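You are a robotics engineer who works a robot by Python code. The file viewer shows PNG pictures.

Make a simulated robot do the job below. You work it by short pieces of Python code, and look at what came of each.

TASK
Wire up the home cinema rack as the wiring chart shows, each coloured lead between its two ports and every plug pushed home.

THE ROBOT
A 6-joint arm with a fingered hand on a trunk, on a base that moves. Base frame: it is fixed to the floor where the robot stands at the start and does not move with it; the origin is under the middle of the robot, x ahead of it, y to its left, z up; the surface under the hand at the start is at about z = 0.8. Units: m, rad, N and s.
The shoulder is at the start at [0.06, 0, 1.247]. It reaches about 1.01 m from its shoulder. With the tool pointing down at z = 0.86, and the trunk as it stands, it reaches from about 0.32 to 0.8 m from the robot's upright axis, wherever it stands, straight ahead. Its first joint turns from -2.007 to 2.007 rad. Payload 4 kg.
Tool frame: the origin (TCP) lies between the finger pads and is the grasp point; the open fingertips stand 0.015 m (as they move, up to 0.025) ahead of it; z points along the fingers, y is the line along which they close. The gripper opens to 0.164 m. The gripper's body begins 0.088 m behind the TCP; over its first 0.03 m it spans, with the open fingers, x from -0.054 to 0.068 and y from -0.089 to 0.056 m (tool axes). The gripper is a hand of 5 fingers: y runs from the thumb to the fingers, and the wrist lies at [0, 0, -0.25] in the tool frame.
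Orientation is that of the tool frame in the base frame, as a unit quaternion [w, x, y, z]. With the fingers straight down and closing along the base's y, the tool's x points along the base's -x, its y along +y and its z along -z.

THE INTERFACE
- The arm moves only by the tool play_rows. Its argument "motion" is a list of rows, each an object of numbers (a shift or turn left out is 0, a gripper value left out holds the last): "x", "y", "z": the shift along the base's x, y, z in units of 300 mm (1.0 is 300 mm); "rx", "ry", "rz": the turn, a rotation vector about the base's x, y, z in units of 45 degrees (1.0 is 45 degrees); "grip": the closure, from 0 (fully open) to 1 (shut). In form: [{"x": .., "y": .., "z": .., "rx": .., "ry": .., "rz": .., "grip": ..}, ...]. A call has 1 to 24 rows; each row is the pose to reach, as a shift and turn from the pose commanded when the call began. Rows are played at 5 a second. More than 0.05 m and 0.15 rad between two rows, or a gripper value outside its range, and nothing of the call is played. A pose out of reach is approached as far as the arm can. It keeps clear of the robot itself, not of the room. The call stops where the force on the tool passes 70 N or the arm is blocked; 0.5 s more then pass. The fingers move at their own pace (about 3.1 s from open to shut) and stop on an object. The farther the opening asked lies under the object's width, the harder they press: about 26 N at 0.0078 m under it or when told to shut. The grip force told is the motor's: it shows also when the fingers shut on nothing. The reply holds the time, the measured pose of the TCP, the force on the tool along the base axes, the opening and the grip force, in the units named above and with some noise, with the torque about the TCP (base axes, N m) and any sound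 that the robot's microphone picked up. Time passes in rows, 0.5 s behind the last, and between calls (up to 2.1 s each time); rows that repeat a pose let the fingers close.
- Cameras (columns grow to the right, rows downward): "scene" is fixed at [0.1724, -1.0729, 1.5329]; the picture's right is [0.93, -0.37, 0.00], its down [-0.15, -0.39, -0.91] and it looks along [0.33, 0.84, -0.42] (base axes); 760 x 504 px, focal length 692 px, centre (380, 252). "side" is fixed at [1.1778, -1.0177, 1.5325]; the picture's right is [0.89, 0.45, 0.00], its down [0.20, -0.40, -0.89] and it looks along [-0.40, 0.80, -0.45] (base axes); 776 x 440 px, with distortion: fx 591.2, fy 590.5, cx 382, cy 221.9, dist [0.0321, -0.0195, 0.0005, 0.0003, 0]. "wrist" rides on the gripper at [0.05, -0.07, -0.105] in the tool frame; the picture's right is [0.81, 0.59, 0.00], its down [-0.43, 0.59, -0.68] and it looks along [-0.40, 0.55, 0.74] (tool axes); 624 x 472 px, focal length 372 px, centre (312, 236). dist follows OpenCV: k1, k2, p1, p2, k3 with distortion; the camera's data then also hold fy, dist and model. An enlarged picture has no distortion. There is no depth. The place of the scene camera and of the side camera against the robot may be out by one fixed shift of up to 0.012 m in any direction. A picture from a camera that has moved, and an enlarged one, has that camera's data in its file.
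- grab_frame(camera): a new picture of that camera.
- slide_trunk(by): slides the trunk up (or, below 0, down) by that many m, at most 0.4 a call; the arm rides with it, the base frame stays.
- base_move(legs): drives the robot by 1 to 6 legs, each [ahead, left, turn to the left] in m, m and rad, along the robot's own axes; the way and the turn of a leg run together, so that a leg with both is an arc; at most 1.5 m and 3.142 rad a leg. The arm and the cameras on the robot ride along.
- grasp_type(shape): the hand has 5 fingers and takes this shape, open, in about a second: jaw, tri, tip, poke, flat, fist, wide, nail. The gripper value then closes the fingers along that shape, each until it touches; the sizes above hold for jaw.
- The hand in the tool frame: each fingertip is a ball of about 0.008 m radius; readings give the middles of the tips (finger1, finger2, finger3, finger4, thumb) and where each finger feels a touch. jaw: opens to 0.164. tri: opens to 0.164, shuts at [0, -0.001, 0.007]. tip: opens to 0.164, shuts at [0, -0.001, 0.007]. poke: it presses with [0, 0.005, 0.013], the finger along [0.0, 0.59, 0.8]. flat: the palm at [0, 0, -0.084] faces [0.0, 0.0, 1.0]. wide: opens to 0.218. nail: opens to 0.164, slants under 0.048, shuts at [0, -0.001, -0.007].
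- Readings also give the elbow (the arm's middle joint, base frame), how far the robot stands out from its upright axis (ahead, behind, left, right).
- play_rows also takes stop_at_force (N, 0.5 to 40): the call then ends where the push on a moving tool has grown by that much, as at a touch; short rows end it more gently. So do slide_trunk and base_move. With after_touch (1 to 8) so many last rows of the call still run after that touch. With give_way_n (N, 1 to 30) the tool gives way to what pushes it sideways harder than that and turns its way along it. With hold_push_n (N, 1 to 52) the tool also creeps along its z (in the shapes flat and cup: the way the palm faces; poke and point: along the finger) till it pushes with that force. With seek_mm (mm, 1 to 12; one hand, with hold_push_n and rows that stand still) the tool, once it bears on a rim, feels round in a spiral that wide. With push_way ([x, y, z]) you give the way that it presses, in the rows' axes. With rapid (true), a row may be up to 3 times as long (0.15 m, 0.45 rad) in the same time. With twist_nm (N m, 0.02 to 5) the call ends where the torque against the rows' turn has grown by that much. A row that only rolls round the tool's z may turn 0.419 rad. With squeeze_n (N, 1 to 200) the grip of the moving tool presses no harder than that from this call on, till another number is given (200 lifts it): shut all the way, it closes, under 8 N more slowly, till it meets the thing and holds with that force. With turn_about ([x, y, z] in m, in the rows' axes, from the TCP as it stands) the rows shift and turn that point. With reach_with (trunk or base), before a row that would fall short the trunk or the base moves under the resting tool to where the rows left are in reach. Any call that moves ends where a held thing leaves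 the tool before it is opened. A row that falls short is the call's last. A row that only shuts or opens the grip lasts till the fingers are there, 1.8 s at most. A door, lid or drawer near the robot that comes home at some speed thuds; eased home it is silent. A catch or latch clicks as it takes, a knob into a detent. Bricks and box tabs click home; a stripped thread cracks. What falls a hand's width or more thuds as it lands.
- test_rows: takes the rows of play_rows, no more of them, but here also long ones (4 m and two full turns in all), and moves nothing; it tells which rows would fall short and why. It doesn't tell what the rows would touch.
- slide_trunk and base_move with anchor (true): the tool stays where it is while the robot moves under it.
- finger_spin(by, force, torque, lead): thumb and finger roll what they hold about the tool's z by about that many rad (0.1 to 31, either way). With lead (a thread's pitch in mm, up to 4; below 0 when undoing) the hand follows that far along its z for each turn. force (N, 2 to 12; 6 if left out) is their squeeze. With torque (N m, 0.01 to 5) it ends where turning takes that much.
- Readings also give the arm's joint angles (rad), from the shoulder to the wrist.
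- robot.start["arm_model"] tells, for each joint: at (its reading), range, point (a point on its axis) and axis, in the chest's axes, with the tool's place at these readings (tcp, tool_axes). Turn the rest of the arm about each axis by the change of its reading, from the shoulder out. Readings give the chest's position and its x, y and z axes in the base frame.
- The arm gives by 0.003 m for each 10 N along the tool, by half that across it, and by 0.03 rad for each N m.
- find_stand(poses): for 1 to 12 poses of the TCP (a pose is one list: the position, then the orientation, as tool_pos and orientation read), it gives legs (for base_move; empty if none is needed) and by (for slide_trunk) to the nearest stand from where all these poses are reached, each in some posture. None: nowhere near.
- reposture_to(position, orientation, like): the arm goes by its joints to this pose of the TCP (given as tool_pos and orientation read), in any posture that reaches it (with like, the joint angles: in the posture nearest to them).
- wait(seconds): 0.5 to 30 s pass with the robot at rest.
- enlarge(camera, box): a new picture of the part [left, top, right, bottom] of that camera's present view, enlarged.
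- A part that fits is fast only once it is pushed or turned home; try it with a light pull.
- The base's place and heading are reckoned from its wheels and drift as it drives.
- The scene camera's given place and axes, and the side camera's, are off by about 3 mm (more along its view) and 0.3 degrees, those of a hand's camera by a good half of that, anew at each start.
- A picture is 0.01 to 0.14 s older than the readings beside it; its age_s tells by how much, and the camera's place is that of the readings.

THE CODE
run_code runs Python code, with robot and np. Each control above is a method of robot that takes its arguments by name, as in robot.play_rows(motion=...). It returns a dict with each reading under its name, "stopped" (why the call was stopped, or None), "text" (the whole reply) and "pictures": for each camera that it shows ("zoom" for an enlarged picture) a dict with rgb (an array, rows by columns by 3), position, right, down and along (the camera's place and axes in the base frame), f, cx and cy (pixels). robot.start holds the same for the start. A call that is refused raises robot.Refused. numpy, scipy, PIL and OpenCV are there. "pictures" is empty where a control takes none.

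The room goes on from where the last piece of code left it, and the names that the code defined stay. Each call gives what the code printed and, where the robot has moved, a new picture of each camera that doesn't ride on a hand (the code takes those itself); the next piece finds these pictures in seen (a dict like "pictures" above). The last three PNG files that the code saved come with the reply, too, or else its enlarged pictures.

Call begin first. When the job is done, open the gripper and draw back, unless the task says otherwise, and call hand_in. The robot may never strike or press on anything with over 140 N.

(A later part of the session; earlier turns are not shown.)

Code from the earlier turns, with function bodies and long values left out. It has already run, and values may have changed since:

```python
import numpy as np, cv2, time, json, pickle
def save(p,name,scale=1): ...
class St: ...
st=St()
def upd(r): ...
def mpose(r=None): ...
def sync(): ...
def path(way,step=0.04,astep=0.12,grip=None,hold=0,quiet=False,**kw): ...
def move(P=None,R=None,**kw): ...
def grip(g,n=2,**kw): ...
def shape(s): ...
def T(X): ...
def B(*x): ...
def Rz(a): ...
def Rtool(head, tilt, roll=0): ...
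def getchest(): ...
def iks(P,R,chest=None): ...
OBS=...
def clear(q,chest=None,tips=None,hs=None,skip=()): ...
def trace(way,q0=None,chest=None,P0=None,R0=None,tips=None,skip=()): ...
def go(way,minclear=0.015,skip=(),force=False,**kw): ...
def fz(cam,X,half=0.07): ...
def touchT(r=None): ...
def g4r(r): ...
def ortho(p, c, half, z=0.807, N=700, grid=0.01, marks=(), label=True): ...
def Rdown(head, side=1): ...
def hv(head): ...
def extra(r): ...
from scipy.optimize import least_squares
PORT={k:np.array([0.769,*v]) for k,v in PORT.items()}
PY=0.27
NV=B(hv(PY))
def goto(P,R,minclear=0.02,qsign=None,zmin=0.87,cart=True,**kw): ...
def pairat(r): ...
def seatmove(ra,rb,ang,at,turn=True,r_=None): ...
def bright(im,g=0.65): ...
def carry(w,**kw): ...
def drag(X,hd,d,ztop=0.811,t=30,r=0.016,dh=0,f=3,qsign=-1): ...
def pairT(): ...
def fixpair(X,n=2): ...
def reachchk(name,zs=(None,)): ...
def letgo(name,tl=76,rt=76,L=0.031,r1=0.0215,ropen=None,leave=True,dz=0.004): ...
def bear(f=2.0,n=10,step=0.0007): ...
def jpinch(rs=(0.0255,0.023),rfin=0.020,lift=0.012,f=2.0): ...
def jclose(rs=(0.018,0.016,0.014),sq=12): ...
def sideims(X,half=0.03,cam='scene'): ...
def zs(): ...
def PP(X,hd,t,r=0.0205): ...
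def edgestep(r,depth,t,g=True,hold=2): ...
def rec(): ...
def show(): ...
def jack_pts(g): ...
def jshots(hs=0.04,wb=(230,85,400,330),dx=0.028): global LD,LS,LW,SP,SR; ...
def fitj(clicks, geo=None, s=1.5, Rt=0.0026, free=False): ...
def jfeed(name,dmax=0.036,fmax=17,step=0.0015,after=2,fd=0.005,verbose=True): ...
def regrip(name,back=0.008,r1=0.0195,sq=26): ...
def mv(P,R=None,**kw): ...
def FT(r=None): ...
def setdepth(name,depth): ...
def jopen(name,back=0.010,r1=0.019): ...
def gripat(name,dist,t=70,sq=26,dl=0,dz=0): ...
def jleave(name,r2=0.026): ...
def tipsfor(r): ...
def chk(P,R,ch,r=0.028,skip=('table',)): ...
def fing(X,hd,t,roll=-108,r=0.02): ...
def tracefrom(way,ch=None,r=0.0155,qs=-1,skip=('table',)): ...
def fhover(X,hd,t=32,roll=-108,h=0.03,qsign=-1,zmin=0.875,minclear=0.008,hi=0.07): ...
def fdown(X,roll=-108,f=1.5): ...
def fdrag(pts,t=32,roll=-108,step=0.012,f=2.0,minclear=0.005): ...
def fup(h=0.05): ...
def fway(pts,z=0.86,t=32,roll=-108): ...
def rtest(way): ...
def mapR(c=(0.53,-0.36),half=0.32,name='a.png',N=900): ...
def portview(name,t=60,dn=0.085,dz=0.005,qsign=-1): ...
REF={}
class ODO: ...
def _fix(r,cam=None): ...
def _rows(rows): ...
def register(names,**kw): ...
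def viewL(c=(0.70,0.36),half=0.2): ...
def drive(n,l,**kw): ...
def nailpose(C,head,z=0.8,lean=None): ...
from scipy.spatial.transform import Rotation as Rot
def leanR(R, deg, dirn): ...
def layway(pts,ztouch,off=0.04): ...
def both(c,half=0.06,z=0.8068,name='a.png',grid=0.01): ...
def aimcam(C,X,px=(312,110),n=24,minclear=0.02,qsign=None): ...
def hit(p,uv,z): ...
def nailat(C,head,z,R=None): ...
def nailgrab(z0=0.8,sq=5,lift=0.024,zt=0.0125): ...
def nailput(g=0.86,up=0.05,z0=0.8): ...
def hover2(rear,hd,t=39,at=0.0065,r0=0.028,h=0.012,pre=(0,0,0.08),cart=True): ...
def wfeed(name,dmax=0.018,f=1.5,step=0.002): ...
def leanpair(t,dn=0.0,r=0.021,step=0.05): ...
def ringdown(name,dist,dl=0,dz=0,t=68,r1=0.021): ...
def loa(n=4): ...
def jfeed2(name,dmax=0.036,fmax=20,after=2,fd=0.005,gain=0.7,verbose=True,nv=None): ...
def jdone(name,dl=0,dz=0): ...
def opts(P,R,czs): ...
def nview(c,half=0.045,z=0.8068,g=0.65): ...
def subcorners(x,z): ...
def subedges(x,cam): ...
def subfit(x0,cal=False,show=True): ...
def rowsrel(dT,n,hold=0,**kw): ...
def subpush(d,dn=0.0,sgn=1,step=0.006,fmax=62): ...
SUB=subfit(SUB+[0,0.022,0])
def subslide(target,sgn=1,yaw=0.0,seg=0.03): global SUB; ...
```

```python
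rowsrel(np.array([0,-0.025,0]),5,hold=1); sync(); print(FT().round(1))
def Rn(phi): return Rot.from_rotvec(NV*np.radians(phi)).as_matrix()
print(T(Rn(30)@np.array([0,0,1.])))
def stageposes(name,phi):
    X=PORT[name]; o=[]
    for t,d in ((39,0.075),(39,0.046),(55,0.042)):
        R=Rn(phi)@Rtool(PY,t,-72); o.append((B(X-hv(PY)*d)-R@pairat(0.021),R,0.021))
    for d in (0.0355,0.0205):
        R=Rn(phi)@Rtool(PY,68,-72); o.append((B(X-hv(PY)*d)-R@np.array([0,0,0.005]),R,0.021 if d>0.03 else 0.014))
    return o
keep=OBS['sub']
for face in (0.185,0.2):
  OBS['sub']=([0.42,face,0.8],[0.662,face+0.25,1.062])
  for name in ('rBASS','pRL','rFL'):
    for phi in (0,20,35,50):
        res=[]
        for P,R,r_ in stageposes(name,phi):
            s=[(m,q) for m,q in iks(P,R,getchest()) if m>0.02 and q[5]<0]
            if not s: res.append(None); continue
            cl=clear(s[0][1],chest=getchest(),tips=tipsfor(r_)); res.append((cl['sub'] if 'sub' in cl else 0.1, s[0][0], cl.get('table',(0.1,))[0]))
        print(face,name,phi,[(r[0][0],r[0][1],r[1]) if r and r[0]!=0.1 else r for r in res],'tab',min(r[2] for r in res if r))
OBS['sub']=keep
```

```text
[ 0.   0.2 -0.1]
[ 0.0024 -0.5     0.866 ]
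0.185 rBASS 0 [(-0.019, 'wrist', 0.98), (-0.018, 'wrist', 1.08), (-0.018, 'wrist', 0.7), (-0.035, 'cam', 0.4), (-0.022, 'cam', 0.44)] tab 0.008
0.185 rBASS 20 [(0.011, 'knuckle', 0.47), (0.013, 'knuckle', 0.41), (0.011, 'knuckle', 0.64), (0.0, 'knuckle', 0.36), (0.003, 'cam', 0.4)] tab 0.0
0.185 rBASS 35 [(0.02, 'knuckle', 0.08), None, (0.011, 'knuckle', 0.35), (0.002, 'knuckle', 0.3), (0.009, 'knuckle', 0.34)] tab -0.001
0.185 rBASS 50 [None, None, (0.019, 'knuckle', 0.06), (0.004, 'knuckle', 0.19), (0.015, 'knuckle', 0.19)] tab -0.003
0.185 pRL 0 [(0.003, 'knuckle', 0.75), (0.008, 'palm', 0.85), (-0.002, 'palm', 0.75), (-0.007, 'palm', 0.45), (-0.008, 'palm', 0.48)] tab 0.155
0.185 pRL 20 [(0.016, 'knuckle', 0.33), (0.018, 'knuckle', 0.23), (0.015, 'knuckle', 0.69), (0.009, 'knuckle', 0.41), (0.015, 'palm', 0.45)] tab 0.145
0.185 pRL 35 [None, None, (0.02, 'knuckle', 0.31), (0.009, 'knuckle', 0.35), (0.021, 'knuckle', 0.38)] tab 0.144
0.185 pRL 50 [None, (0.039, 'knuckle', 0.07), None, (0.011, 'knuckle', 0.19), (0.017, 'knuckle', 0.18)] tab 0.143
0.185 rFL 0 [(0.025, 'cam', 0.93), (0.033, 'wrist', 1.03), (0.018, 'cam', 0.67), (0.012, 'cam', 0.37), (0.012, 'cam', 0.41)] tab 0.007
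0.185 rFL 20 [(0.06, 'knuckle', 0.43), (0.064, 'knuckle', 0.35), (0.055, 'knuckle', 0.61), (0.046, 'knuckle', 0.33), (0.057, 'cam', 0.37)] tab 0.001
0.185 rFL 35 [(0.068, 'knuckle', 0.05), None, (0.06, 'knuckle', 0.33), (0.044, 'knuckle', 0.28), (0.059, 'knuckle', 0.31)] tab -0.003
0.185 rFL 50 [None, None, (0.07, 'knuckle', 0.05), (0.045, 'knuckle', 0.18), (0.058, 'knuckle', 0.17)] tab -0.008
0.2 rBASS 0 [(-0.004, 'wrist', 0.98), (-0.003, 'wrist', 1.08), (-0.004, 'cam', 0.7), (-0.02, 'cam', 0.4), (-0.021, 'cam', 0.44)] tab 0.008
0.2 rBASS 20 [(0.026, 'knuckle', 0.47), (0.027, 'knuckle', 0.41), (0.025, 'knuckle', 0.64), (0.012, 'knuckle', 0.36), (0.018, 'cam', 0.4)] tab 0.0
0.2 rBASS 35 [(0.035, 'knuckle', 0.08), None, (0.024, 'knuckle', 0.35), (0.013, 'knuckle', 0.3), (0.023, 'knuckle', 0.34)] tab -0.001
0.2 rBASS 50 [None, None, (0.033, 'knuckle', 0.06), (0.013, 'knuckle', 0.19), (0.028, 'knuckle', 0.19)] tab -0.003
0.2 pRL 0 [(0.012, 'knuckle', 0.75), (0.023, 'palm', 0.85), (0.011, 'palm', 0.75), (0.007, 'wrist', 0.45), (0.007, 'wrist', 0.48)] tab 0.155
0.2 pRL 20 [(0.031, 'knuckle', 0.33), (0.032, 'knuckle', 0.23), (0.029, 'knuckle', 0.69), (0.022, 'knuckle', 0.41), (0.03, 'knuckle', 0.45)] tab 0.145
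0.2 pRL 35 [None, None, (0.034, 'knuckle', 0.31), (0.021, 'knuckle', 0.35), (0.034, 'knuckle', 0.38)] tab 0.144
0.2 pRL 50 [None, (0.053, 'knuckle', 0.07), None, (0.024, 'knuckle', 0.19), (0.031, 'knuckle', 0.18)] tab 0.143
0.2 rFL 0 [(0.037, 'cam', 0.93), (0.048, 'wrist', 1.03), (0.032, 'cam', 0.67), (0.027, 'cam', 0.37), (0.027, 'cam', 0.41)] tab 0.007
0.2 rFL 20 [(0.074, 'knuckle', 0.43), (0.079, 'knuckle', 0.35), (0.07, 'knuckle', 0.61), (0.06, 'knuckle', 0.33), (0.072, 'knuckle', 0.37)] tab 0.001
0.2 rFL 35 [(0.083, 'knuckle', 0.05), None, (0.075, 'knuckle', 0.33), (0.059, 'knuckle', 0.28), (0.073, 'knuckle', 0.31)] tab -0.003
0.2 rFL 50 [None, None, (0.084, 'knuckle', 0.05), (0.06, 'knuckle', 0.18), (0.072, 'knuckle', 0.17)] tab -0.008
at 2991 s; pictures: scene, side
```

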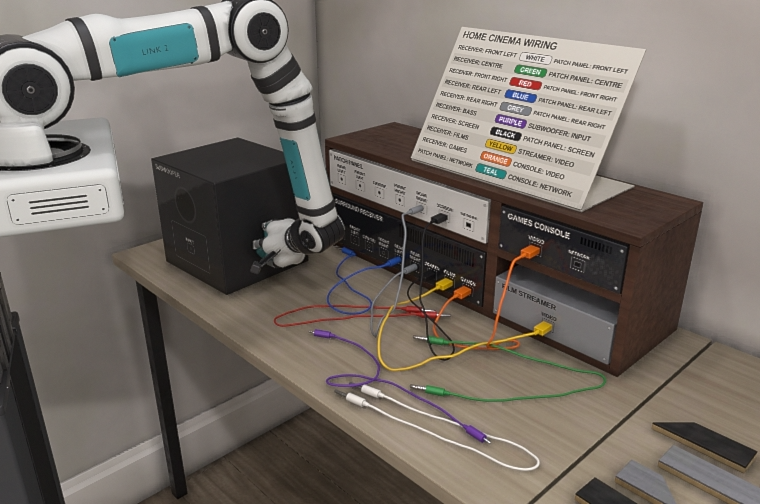

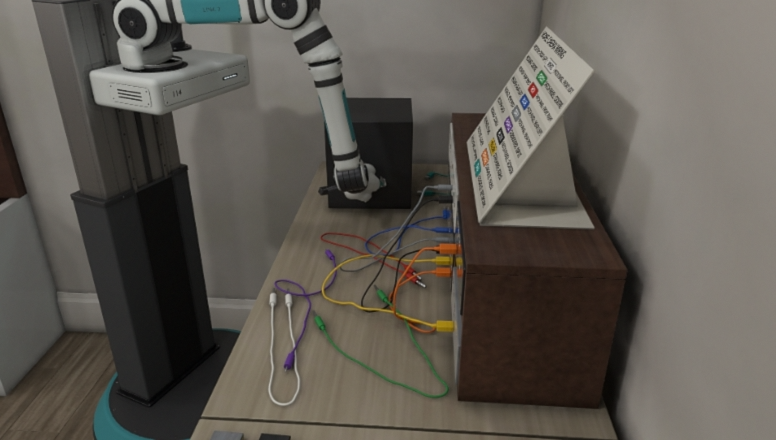

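```python
rowsrel(np.array([0.003,0.021,0]),8); print(FT().round(1))
subslide(0.322,yaw=np.radians(5))
rowsrel(np.array([0,-0.03,0]),6,hold=1); sync(); print(FT().round(1)); mv(st.P+B(0,-0.03,0.02),step=0.015); SUB=subfit(SUB); print(subcorners(SUB,0).round(3))
```

```text
[ -7.6 -39.4  -2.6]
F [ -7.6 -41.2  -2.3] M [ 0.311 -0.045 -0.41 ] line through [0.5427 0.1295 0.8882]
[[-5.0, -47.0, -3.0], [-6.0, -47.0, -2.0], [-7.0, -45.0, -2.0], [-7.0, -49.0, -3.0], [-4.0, -40.0, -6.0], [-10.0, -53.0, -1.0]] tcp [0.5116 0.1575 0.883 ]
sub [0.5411 0.2817] yaw 1.2
F [ -6.6 -45.8  -0.4] M [ 0.819 -0.148 -0.065] line through [0.5132 0.1619 0.9005]
[[-1.0, -49.0, -6.0], [-1.0, -46.0, -6.0], [-2.0, -46.0, -3.0], [0.0, -43.0, -7.0], [-0.0, -54.0, -3.0], [1.0, -46.0, -3.0]] tcp [0.5327 0.1909 0.8814]
sub [0.5423 0.3148] yaw 0.6
F [ -0.7 -45.   -2.2] M [ 0.911 -0.028 -0.075] line through [0.5344 0.1898 0.9015]
[[-1.0, -49.0, -8.0], [1.0, -44.0, -3.0]] tcp [0.5488 0.1968 0.8807]
sub [0.5422 0.3214] yaw 1.0
[-0.1 -0.1 -0.4]
sub [0.5422 0.3215] yaw 1.0
[[0.424 0.194 0.   ]
 [0.664 0.199 0.   ]
 [0.66  0.449 0.   ]
 [0.42  0.444 0.   ]]
at 3032 s; pictures: scene, side, b.png
```

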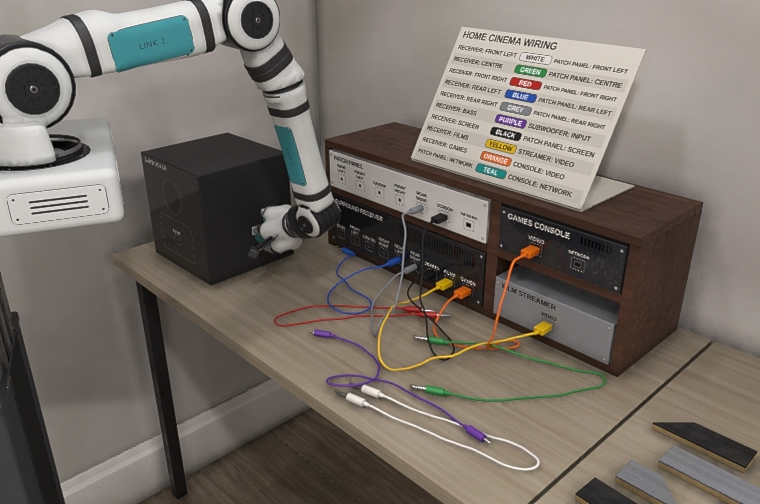

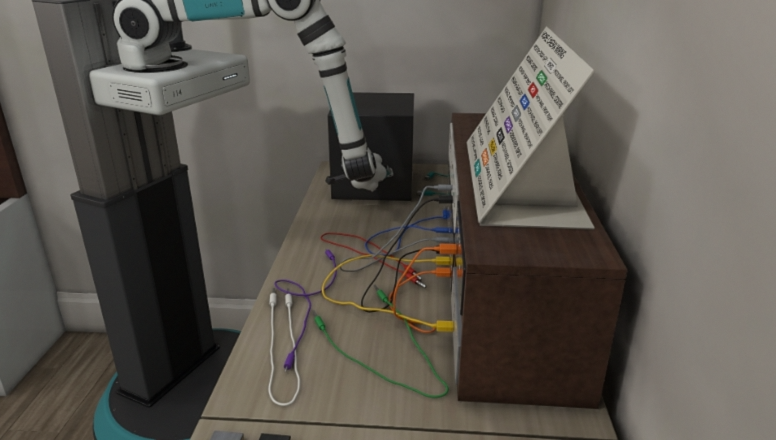

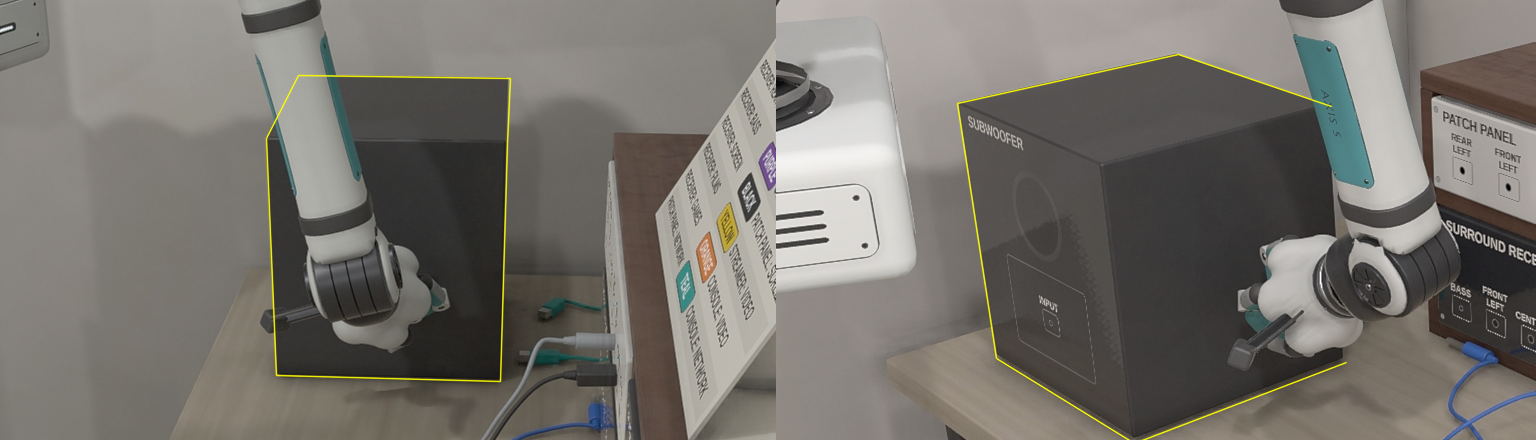

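```python
go([(B(0.53,0.08,1.12),st.R)],step=0.03,minclear=0.02)
goto(B(0.52,-0.02,1.12),Rdown(120),qsign=1,minclear=0.02,zmin=1.05); print(st.r['joint angles'])
shape('nail'); upd(robot.play_rows(motion=[{'grip':0.87}]*3,squeeze_n=200)); sync()
def mapS(c=(0.57,-0.04),half=0.24,name='a.png',N=900,z=0.803):
    S=fz('scene',B(c[0],c[1],0.81),half*1.1); save(bright(ortho(S,c,half,z=z,N=N,grid=0.04),0.7),name)
mapS(); mapR((0.57,-0.04),0.24,'b.png')
```

```text
[-0.394, 0.384, 0.0, 2.047, 0.007, 0.712, -0.522]
at 3042 s; pictures: scene, side, a.png, b.png
```

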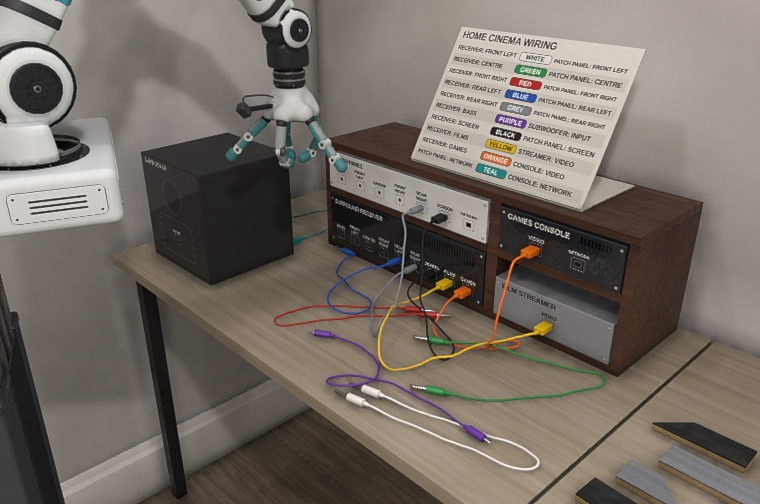

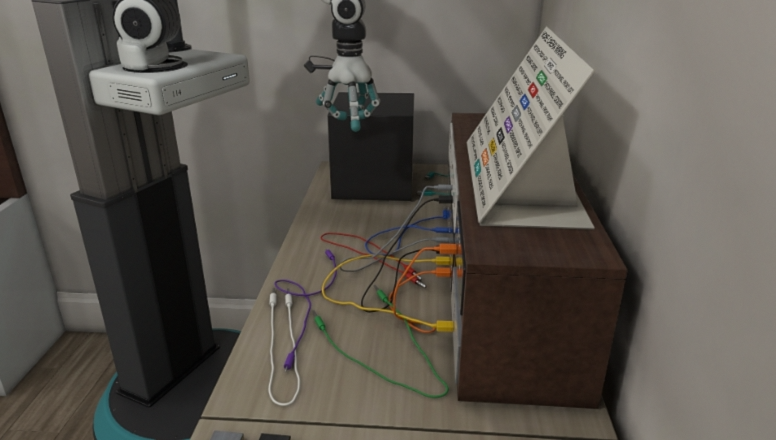

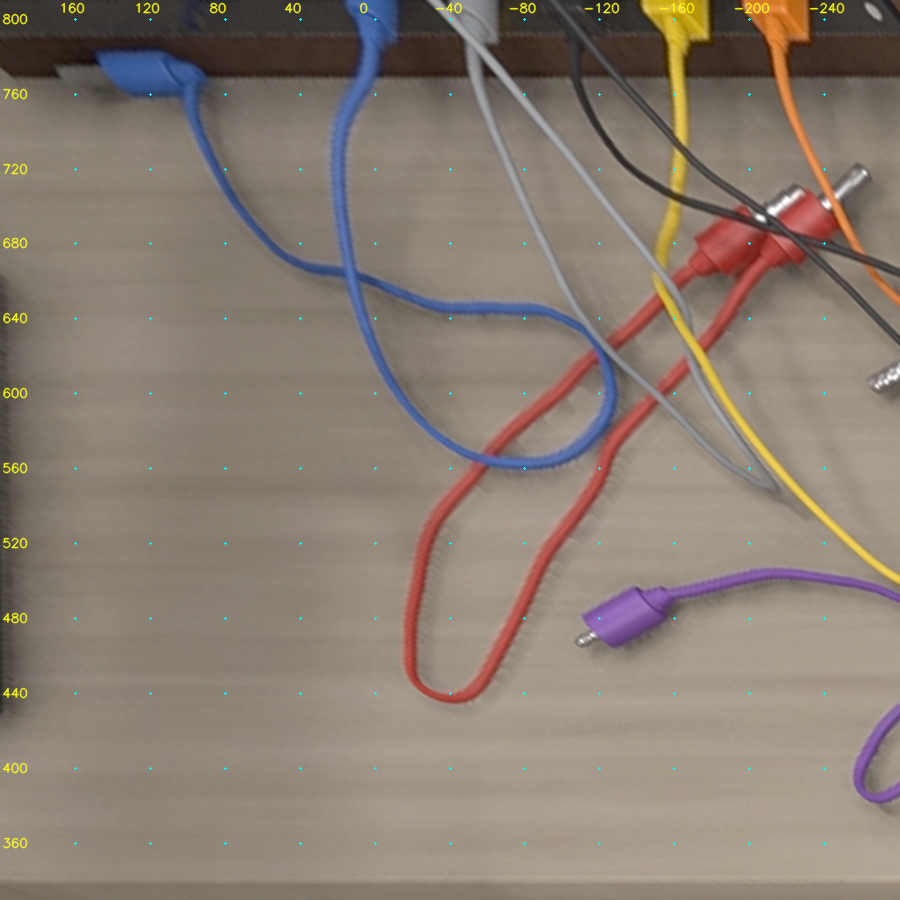

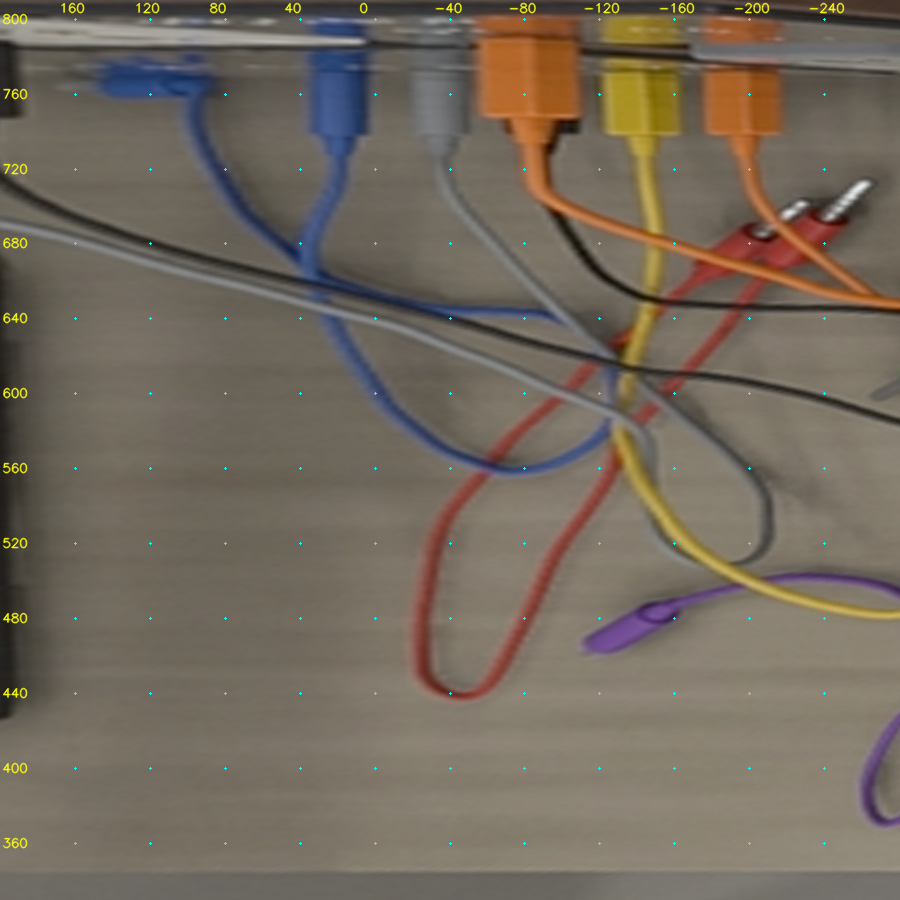

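```python
go([(B(0.48,-0.12,0.95),Rdown(120)),(B(0.478,-0.133,0.855),Rdown(120))],step=0.025,hold=3); print(st.r['joint angles'])
w=nview((0.478,-0.135)); both((0.478,-0.135),0.04,name='b.png')
```

```text
[-0.131, 1.004, 0.0, 1.953, 0.0, 0.183, -0.78]
at 3045 s; pictures: scene, side, a.png, b.png
```

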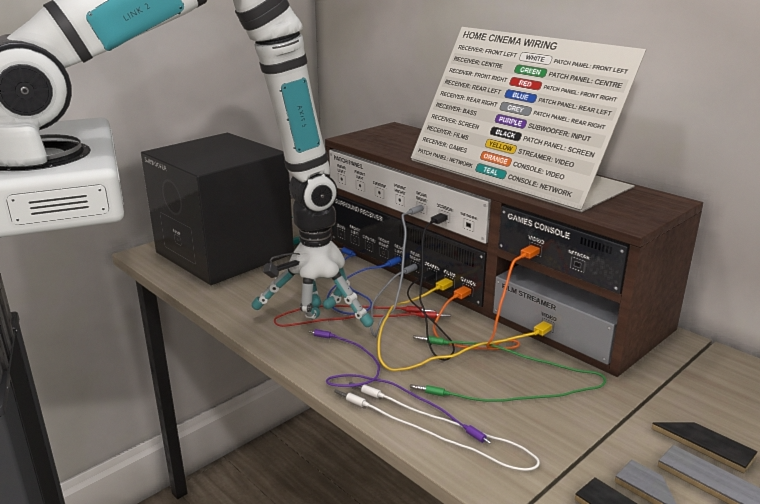

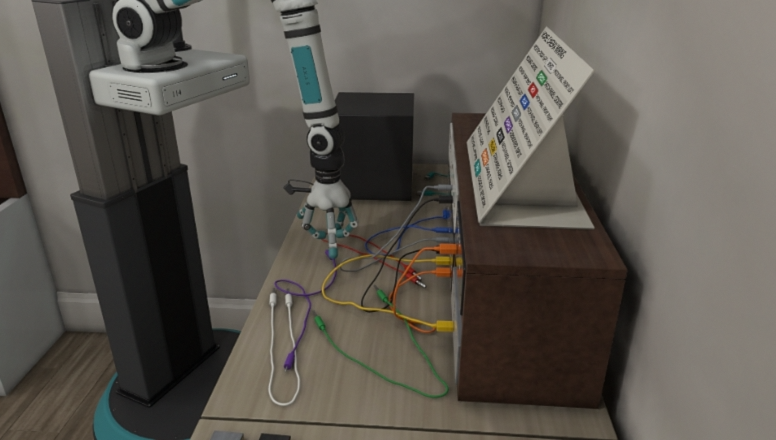

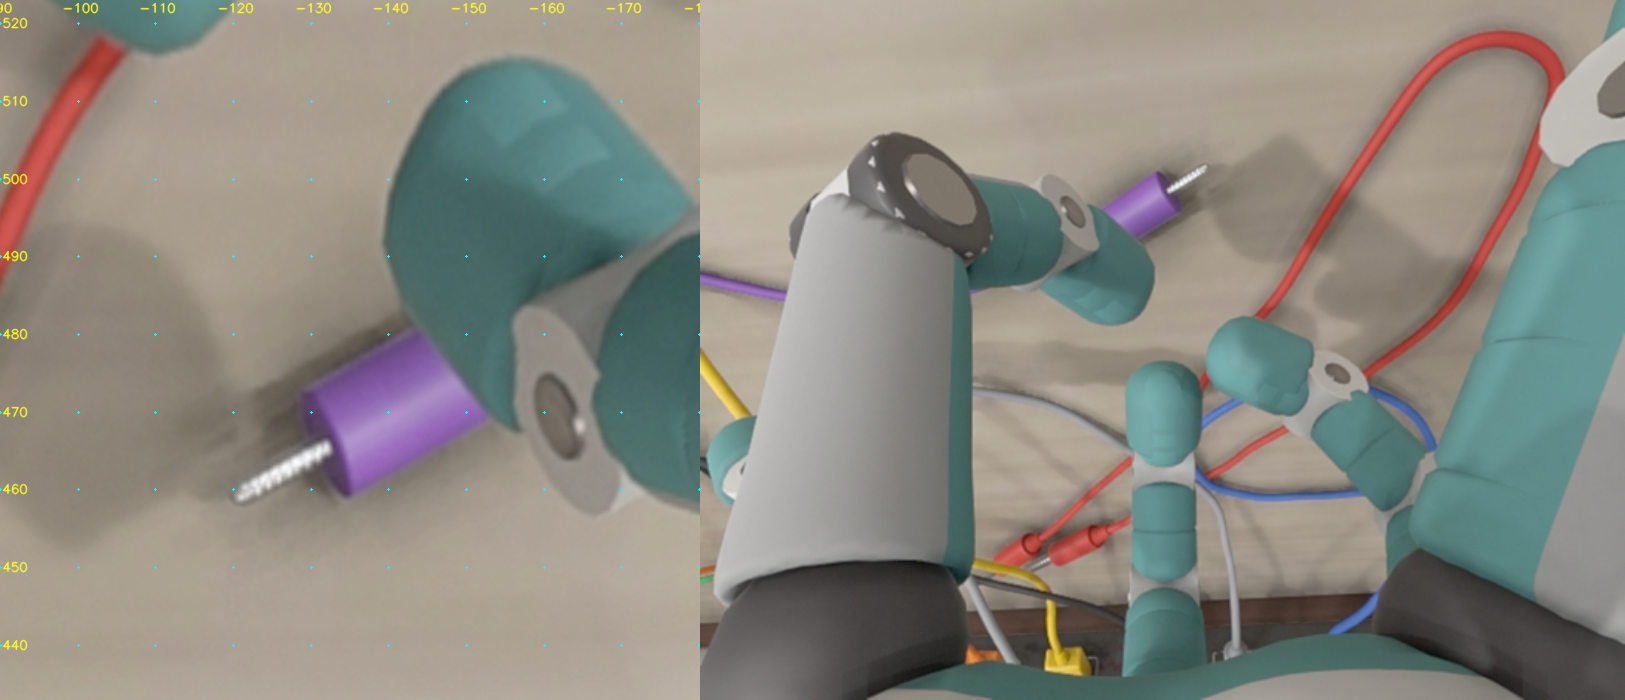

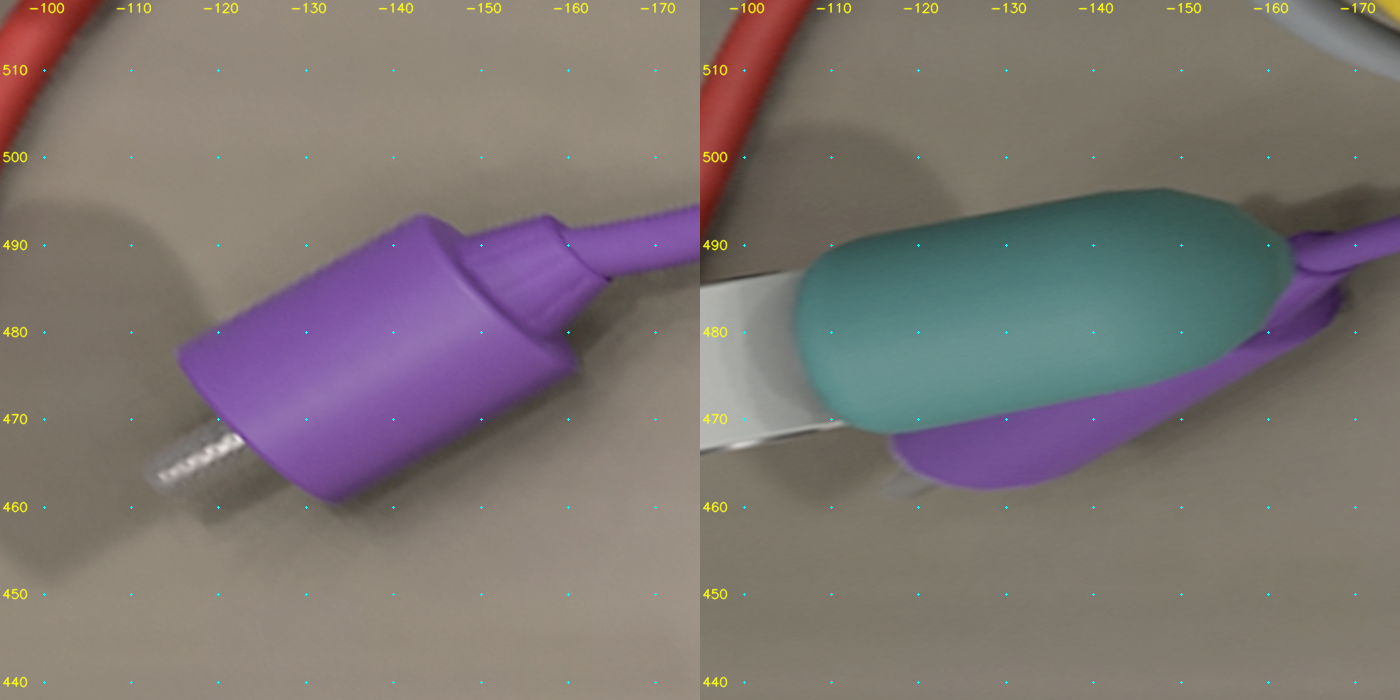

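```python
print(nailat((0.4733,-0.1457),119,0.83))
nailgrab(0.8,lift=0.03)
r=upd(robot.play_rows(motion=[{'grip':1.0}]*2,squeeze_n=9)); sync()
way=[(B(0.44,-0.05,0.85),leanR(Rdown(105),5,180)),(B(0.43,0.03,0.85),leanR(Rdown(70),7,180)),(B(0.46,0.065,0.845),leanR(Rdown(35),5,180)),(B(0.53,0.07,0.84),Rdown(12))]
tr=trace(way); print(tr); assert tr['margin']>0.05 and tr['maxstep']<0.3
r=path(way,step=0.012,astep=0.08,hold=2,quiet=True); print(r['stopped'],list(touchT()),FT().round(1))
mapR((0.53,-0.2),0.32)
```

```text
[0.0016 0.0005]
down [-0.9  0.1  6.2] [0.8106 0.8083 0.8084 0.81   0.8078] [2, 3, 5]
0.0123 4.9 [-0.  -0.4  4.2] [1, 2, 3, 5] None
0.0123 5.4 [-0.5  0.2  0.4] {2: [0.4754, -0.1364, 0.837], 3: [0.4821, -0.1507, 0.8371], 5: [0.467, -0.1501, 0.8364]} None
{'q': array([-0.59,  1.1 ,  0.  ,  1.76, -0.  ,  0.29,  1.57]), 'margin': 0.55, 'maxstep': 0.13, 'err': 0.0, 'clear': {'table': (0.02, 'tip'), 'sub': (0.008, 'cam')}}
None [2, 3, 5] [1.1 0.2 0. ]
at 3070 s; pictures: scene, side, a.png
```

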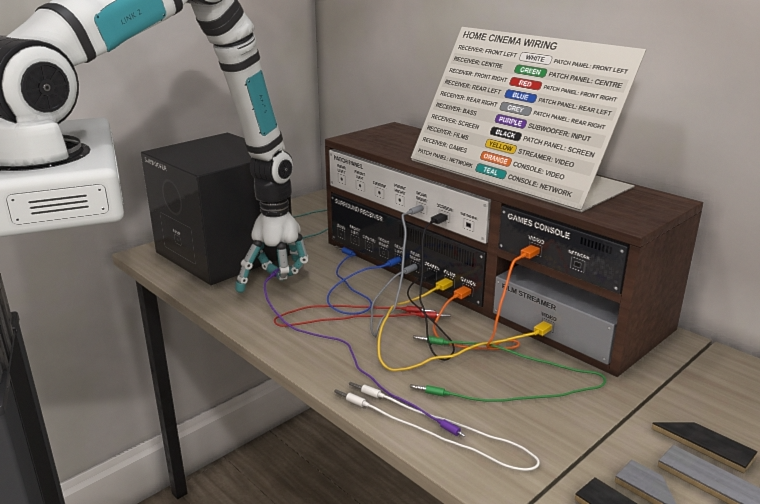

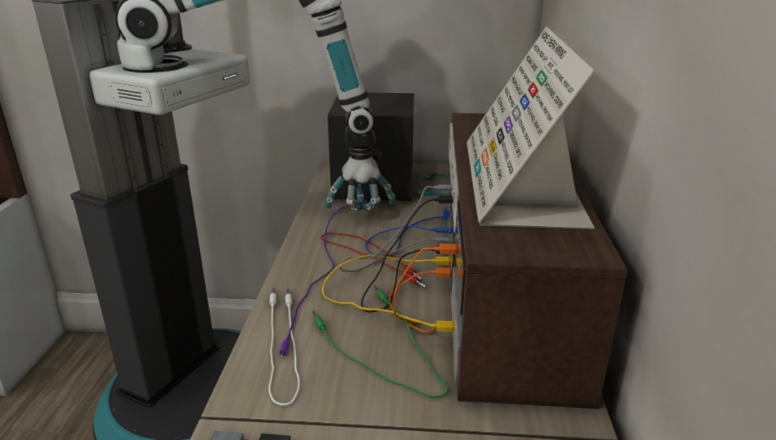

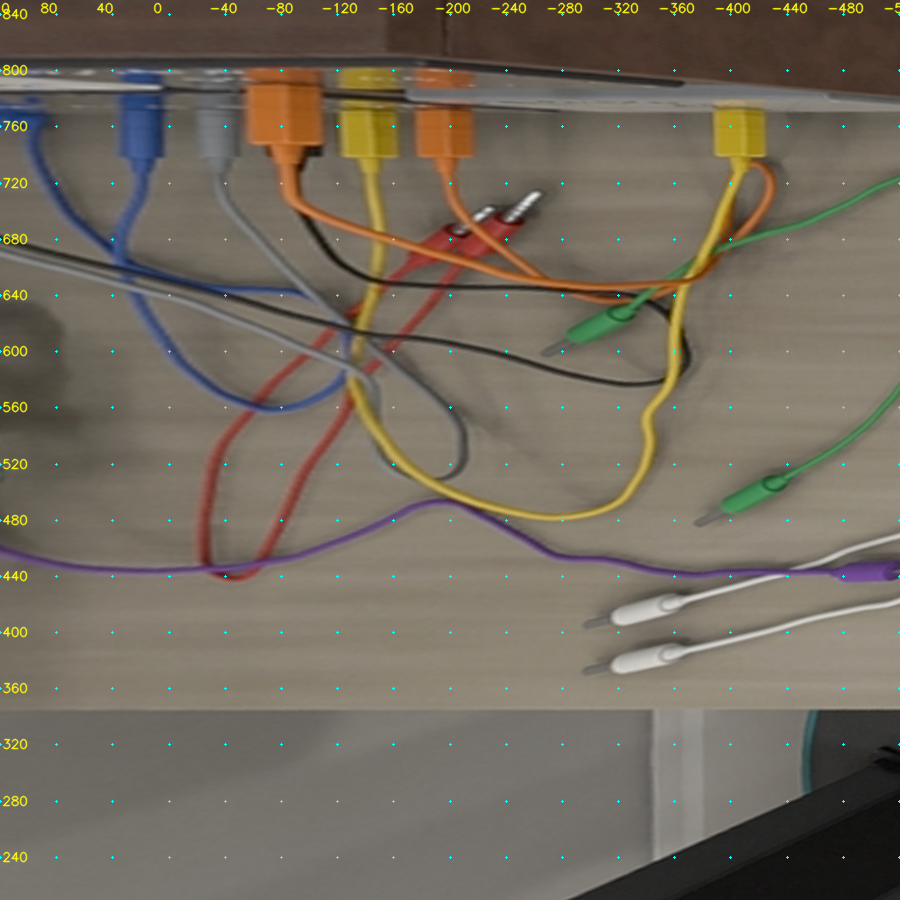

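```python
mv(B(0.62,0.06,0.84),Rdown(8),step=0.01); mv(B(0.585,0.06,0.835),step=0.008)
nailput(up=0.16); shape('jaw'); grip(g4r(0.028),2,squeeze_n=200)
goto(B(0.56,-0.02,1.08),Rtool(0,60,-72),qsign=-1,minclear=0.02,zmin=0.95,cart=False)
register(['pFR','pNET']); register(['pFR']); print(ODO.d,np.degrees(ODO.th))
both((0.585,0.07),0.07)
```

```text
down [-0.4 -0.1  2.9] [0.8064 0.8182 0.8184 0.8063 0.8175] [1, 2, 3, 4, 5]
0.0221 [1, 4] None
[]
pFR dl,dz [-6.94  0.68] score 0.81 size [27.95 21.64]
pNET dl,dz [-6.35 -2.33] score 1.0 size [28.52 22.04]
shift T [0.6 6.3 0. ] deg 0.97 res [-0.9  0.8  0.9 -0.8  1.7]
pFR dl,dz [-1.18 -4.01] score 0.77 size [28.49 22.18]
shift T [ 4.2 -0.9  0. ] deg -0.0 res [ 0. -0. -0.]
[ 0.0058 -0.0093  0.    ] 1.426200046775384
at 3110 s; pictures: scene, side, a.png
```

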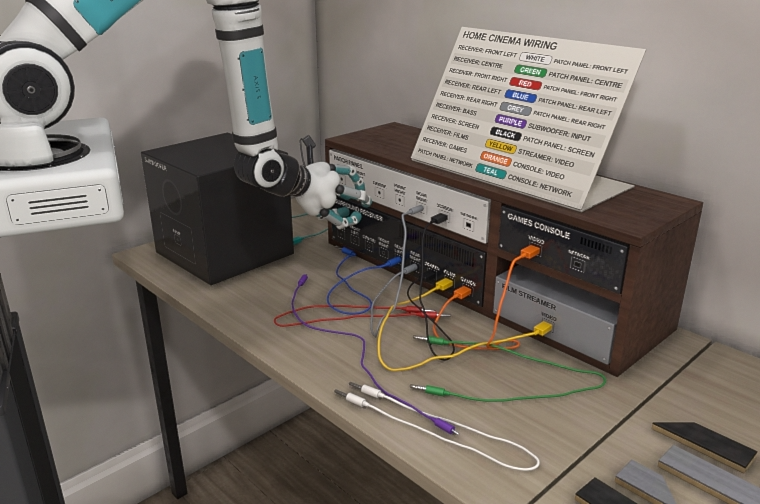

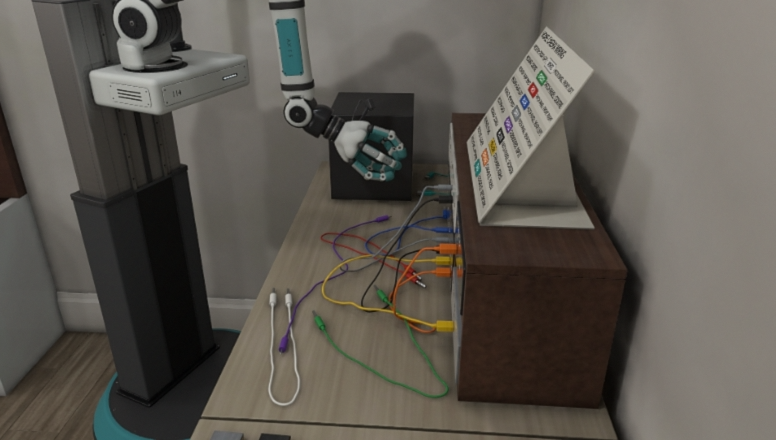

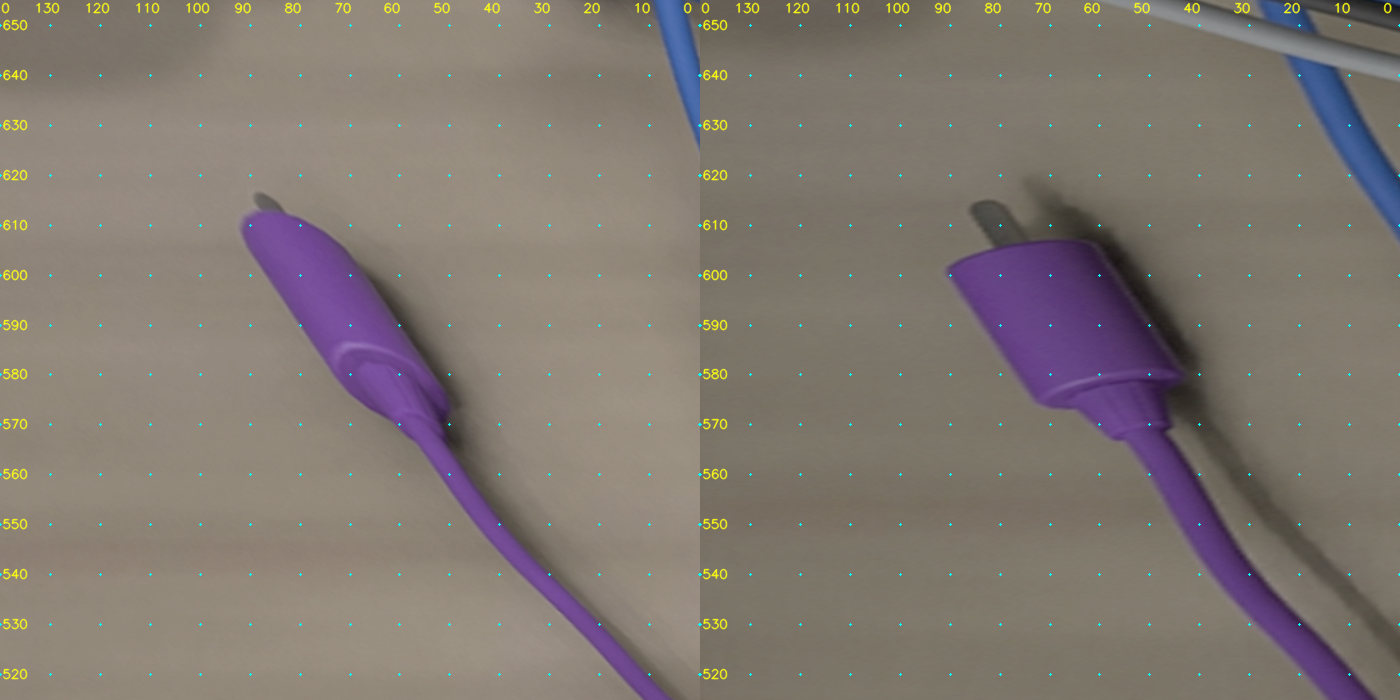

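```python
print({k:(v[6:8]*1000).round(2) for k,v in REF.items()})
obs=[]
for k in ['pFL','pFR','pNET','cNET','pFR']:
    try:
        obs.append((k,portview(k))); print('   pose err',(T(st.P-mpose()[0])*1000).round(1),st.r['robot x, y, heading'],np.round(st.r['joint angles'],2))
        mv(st.P-NV*0.06+[0,0,0.03],step=0.03,hold=1)
    except Exception as e: print(k,str(e)[:200])
```

```text
{'cNET': array([ 0.74, -0.47]), 'pNET': array([0.48, 0.03]), 'pFR': array([-0.66, -0.44])}
pFL dl,dz [-0.3   0.79] score 0.97 size [27.41 21.49]
   pose err [-0.8 -0.9 -1.4] [-0.0014, 0.0031, -0.007] [-0.6   0.95  0.    2.02  0.26 -0.88  1.84]
pFR dl,dz [-0.81  0.57] score 0.89 size [27.43 21.33]
   pose err [-1.8 -0.9 -0.3] [-0.0014, 0.0031, -0.007] [-0.29  0.94  0.    2.05 -0.09 -0.9   1.9 ]
pNET dl,dz [0.99 3.13] score 1.0 size [27.06 21.07]
   pose err [ 0.8 -1.6  0.1] [-0.0014, 0.0031, -0.007] [ 0.14  0.99  0.    1.87 -0.62 -0.81  2.07]
cNET dl,dz [2.91 8.14] score 1.0 size [26.14 20.62]
   pose err [ 0.6 -0.6 -0. ] [-0.0014, 0.0031, -0.007] [ 0.5   1.24  0.    1.23 -1.37 -0.74  2.66]
pFR dl,dz [0.07 1.23] score 0.9 size [27.46 21.39]
   pose err [-1.7 -0.7 -0.3] [-0.0014, 0.0031, -0.007] [-0.29  0.94  0.    2.05 -0.09 -0.9   1.9 ]
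at 3138 s; pictures: scene, side, 3581_zoom.png, 3587_zoom.png, 3590_zoom.png
```

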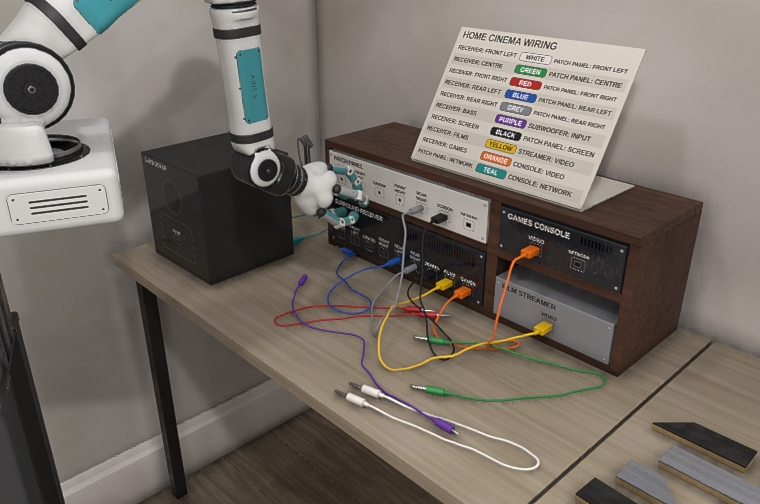

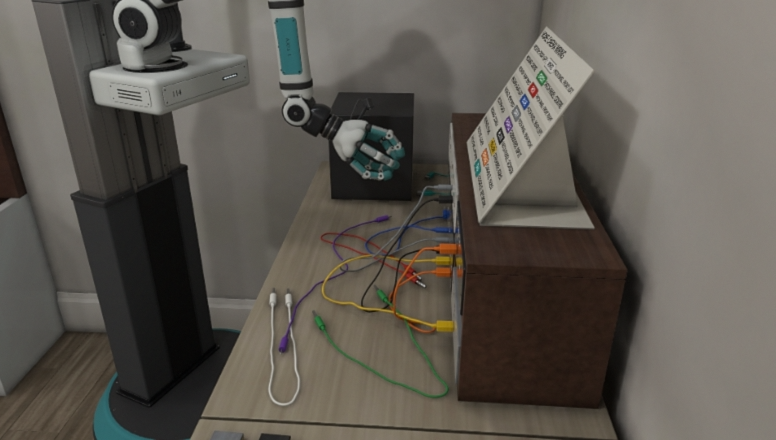

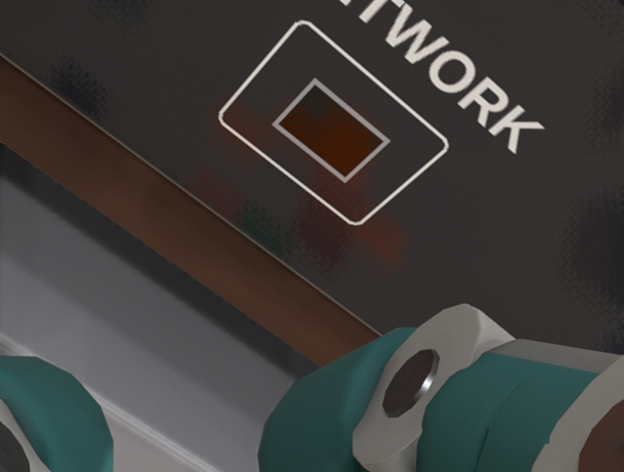

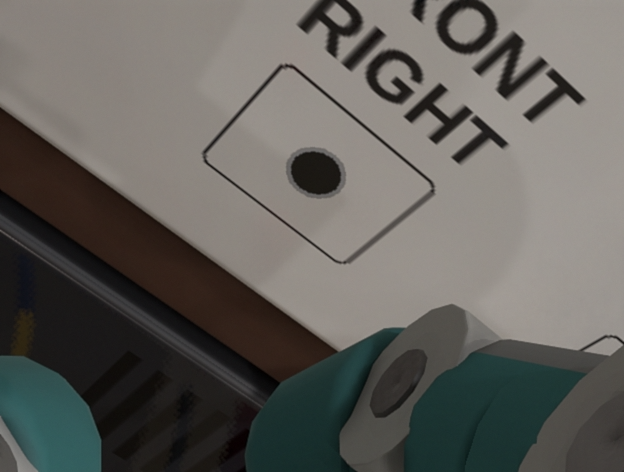

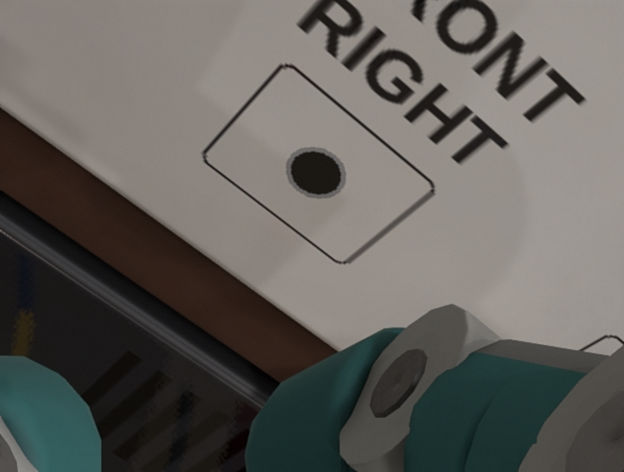

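```python
def regfit(obs,prior=0.01):
    c=np.mean([B(PORT[k]) for k,_ in obs],0)
    def res(x):
        Q=Rz(x[2]); o=[]
        for k,v in obs:
            Xo=B(PORT[k]+[0,v[6],v[7]]); p=Q@(v[:3]-c)+c+[x[0],x[1],0]; d=Q@(Xo-v[:3]); s=(PORT[k][0]-T(p)[0])/T(d)[0]; e=T(p+s*d)-PORT[k]
            o+=list((e[1:]-(REF[k][6:8] if k in REF else np.array([-0.0003,-0.0003])))/0.0008)
        return np.r_[o,x[2]/prior]
    f=least_squares(res,np.zeros(3),x_scale=[1e-3,1e-3,3e-3]); x=f.x; Q=Rz(x[2])
    ODO.d=Q@(ODO.d-c)+c+[x[0],x[1],0]; ODO.th+=x[2]; sync(); print('shift T',(T([x[0],x[1],0])*1000).round(1),'deg',np.degrees(x[2]).round(2),'res',f.fun.round(1),'ODO',ODO.d.round(4),np.degrees(ODO.th).round(2))
regfit(obs,0.05)
hover2((0.577,0.060),30,t=40,at=0.0055)
```

```text
shift T [-3.8  0.7  0. ] deg -0.91 res [ 0.8  1.3 -0.3 -1.  -0.9 -1.6 -0.3  1.5  0.8 -0.2 -0.3] ODO [-0.0002  0.0021  0.    ] 0.52
[0.5816 0.0624 0.8197] [-0.407, 1.192, 0.0, 1.918, -0.511, -0.677, 1.902]
at 3142 s; pictures: scene, side, a.png
```

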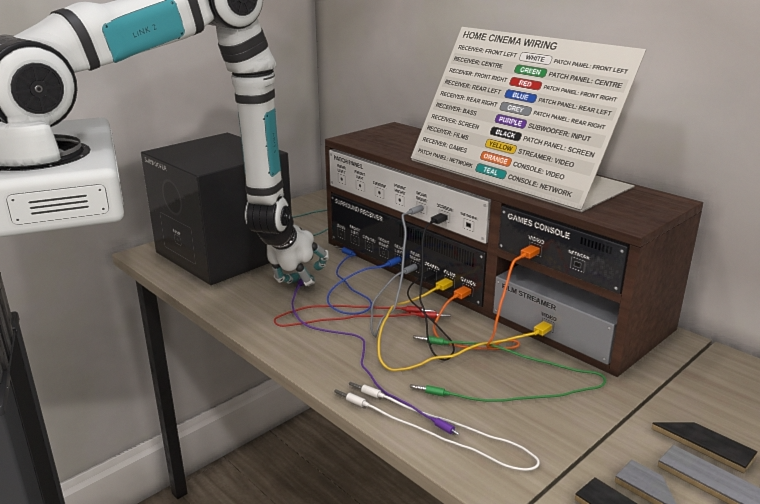

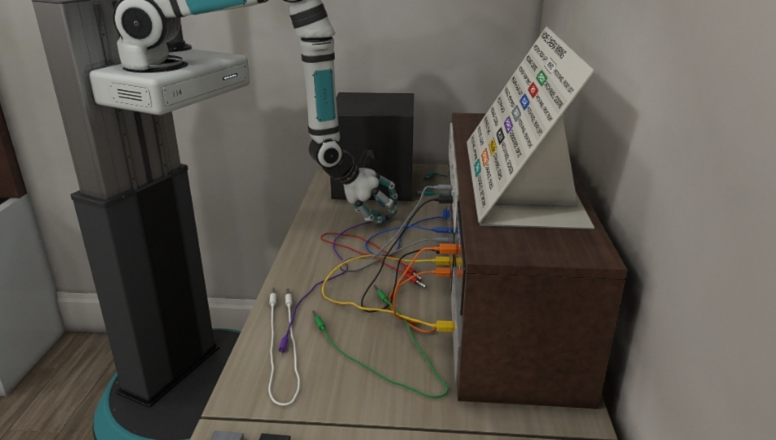

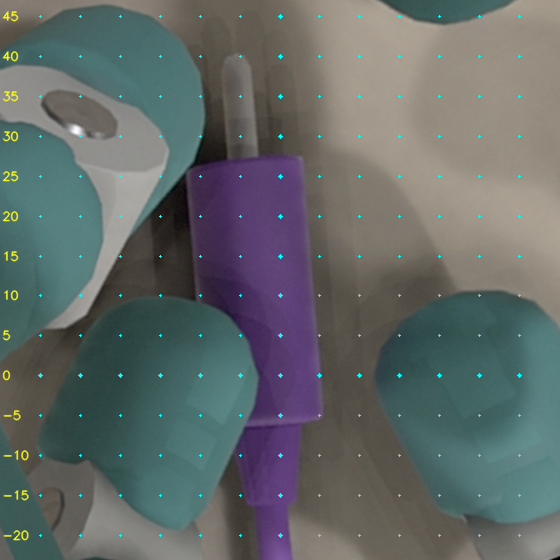

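```python
seatmove(-0.0057,0.0019,4.4,0.0058)
jpinch(rs=(0.0255,),rfin=0.021,lift=0.008)
X=PORT['rBASS']
def PPr(Xp,hd,t,phi,r=0.021):
    R=Rn(phi)@Rtool(hd,t,-72); return B(Xp)-R@pairat(r),R
way=[PPr((0.61,0.085,0.835),22,43,5),PPr((0.66,0.12,0.84),5,50,14),PPr((X[0]-0.04-0.025,X[1]-0.003,0.838),PY,53,20)]
print(trace(way,skip=('table',)))
carry(way,minclear=0.004,skip=('table',),step=0.012,hold=3); print(touchT())
jshots(hs=0.04,wb=(230,85,400,330),dx=0.02)
```

```text
[-0.8 -0.1  3.4] [0.8081 0.8078] {3: [0.5873, 0.0502, 0.7993], 4: [0.5699, 0.0764, 0.7986]}
0.0255 [-0.3 -0.4  3.9] [0.808  0.8074] {3: [0.5883, 0.0504, 0.7988], 4: [0.5717, 0.0743, 0.7992]}
lift {3: [0.5889, 0.0613, 0.817], 4: [0.5817, 0.0726, 0.8177]} [[20.3, -6.0, 7.0], [12.5, 16.9, 7.2], [-11.8, 16.9, 5.8], [-19.7, -7.4, 5.9], [0.2, -21.3, 6.1]]
{'q': array([-0.61,  1.33,  0.  ,  1.64, -0.04, -0.8 ,  2.32]), 'margin': 0.59, 'maxstep': 0.05, 'err': 0.0, 'clear': {'sub': (0.016, 'knuckle'), 'rack': (0.034, 'tip')}}
{3: [0.7006, 0.1338, 0.8365], 4: [0.702, 0.1466, 0.8404]}
at 3160 s; pictures: scene, side, a.png
```

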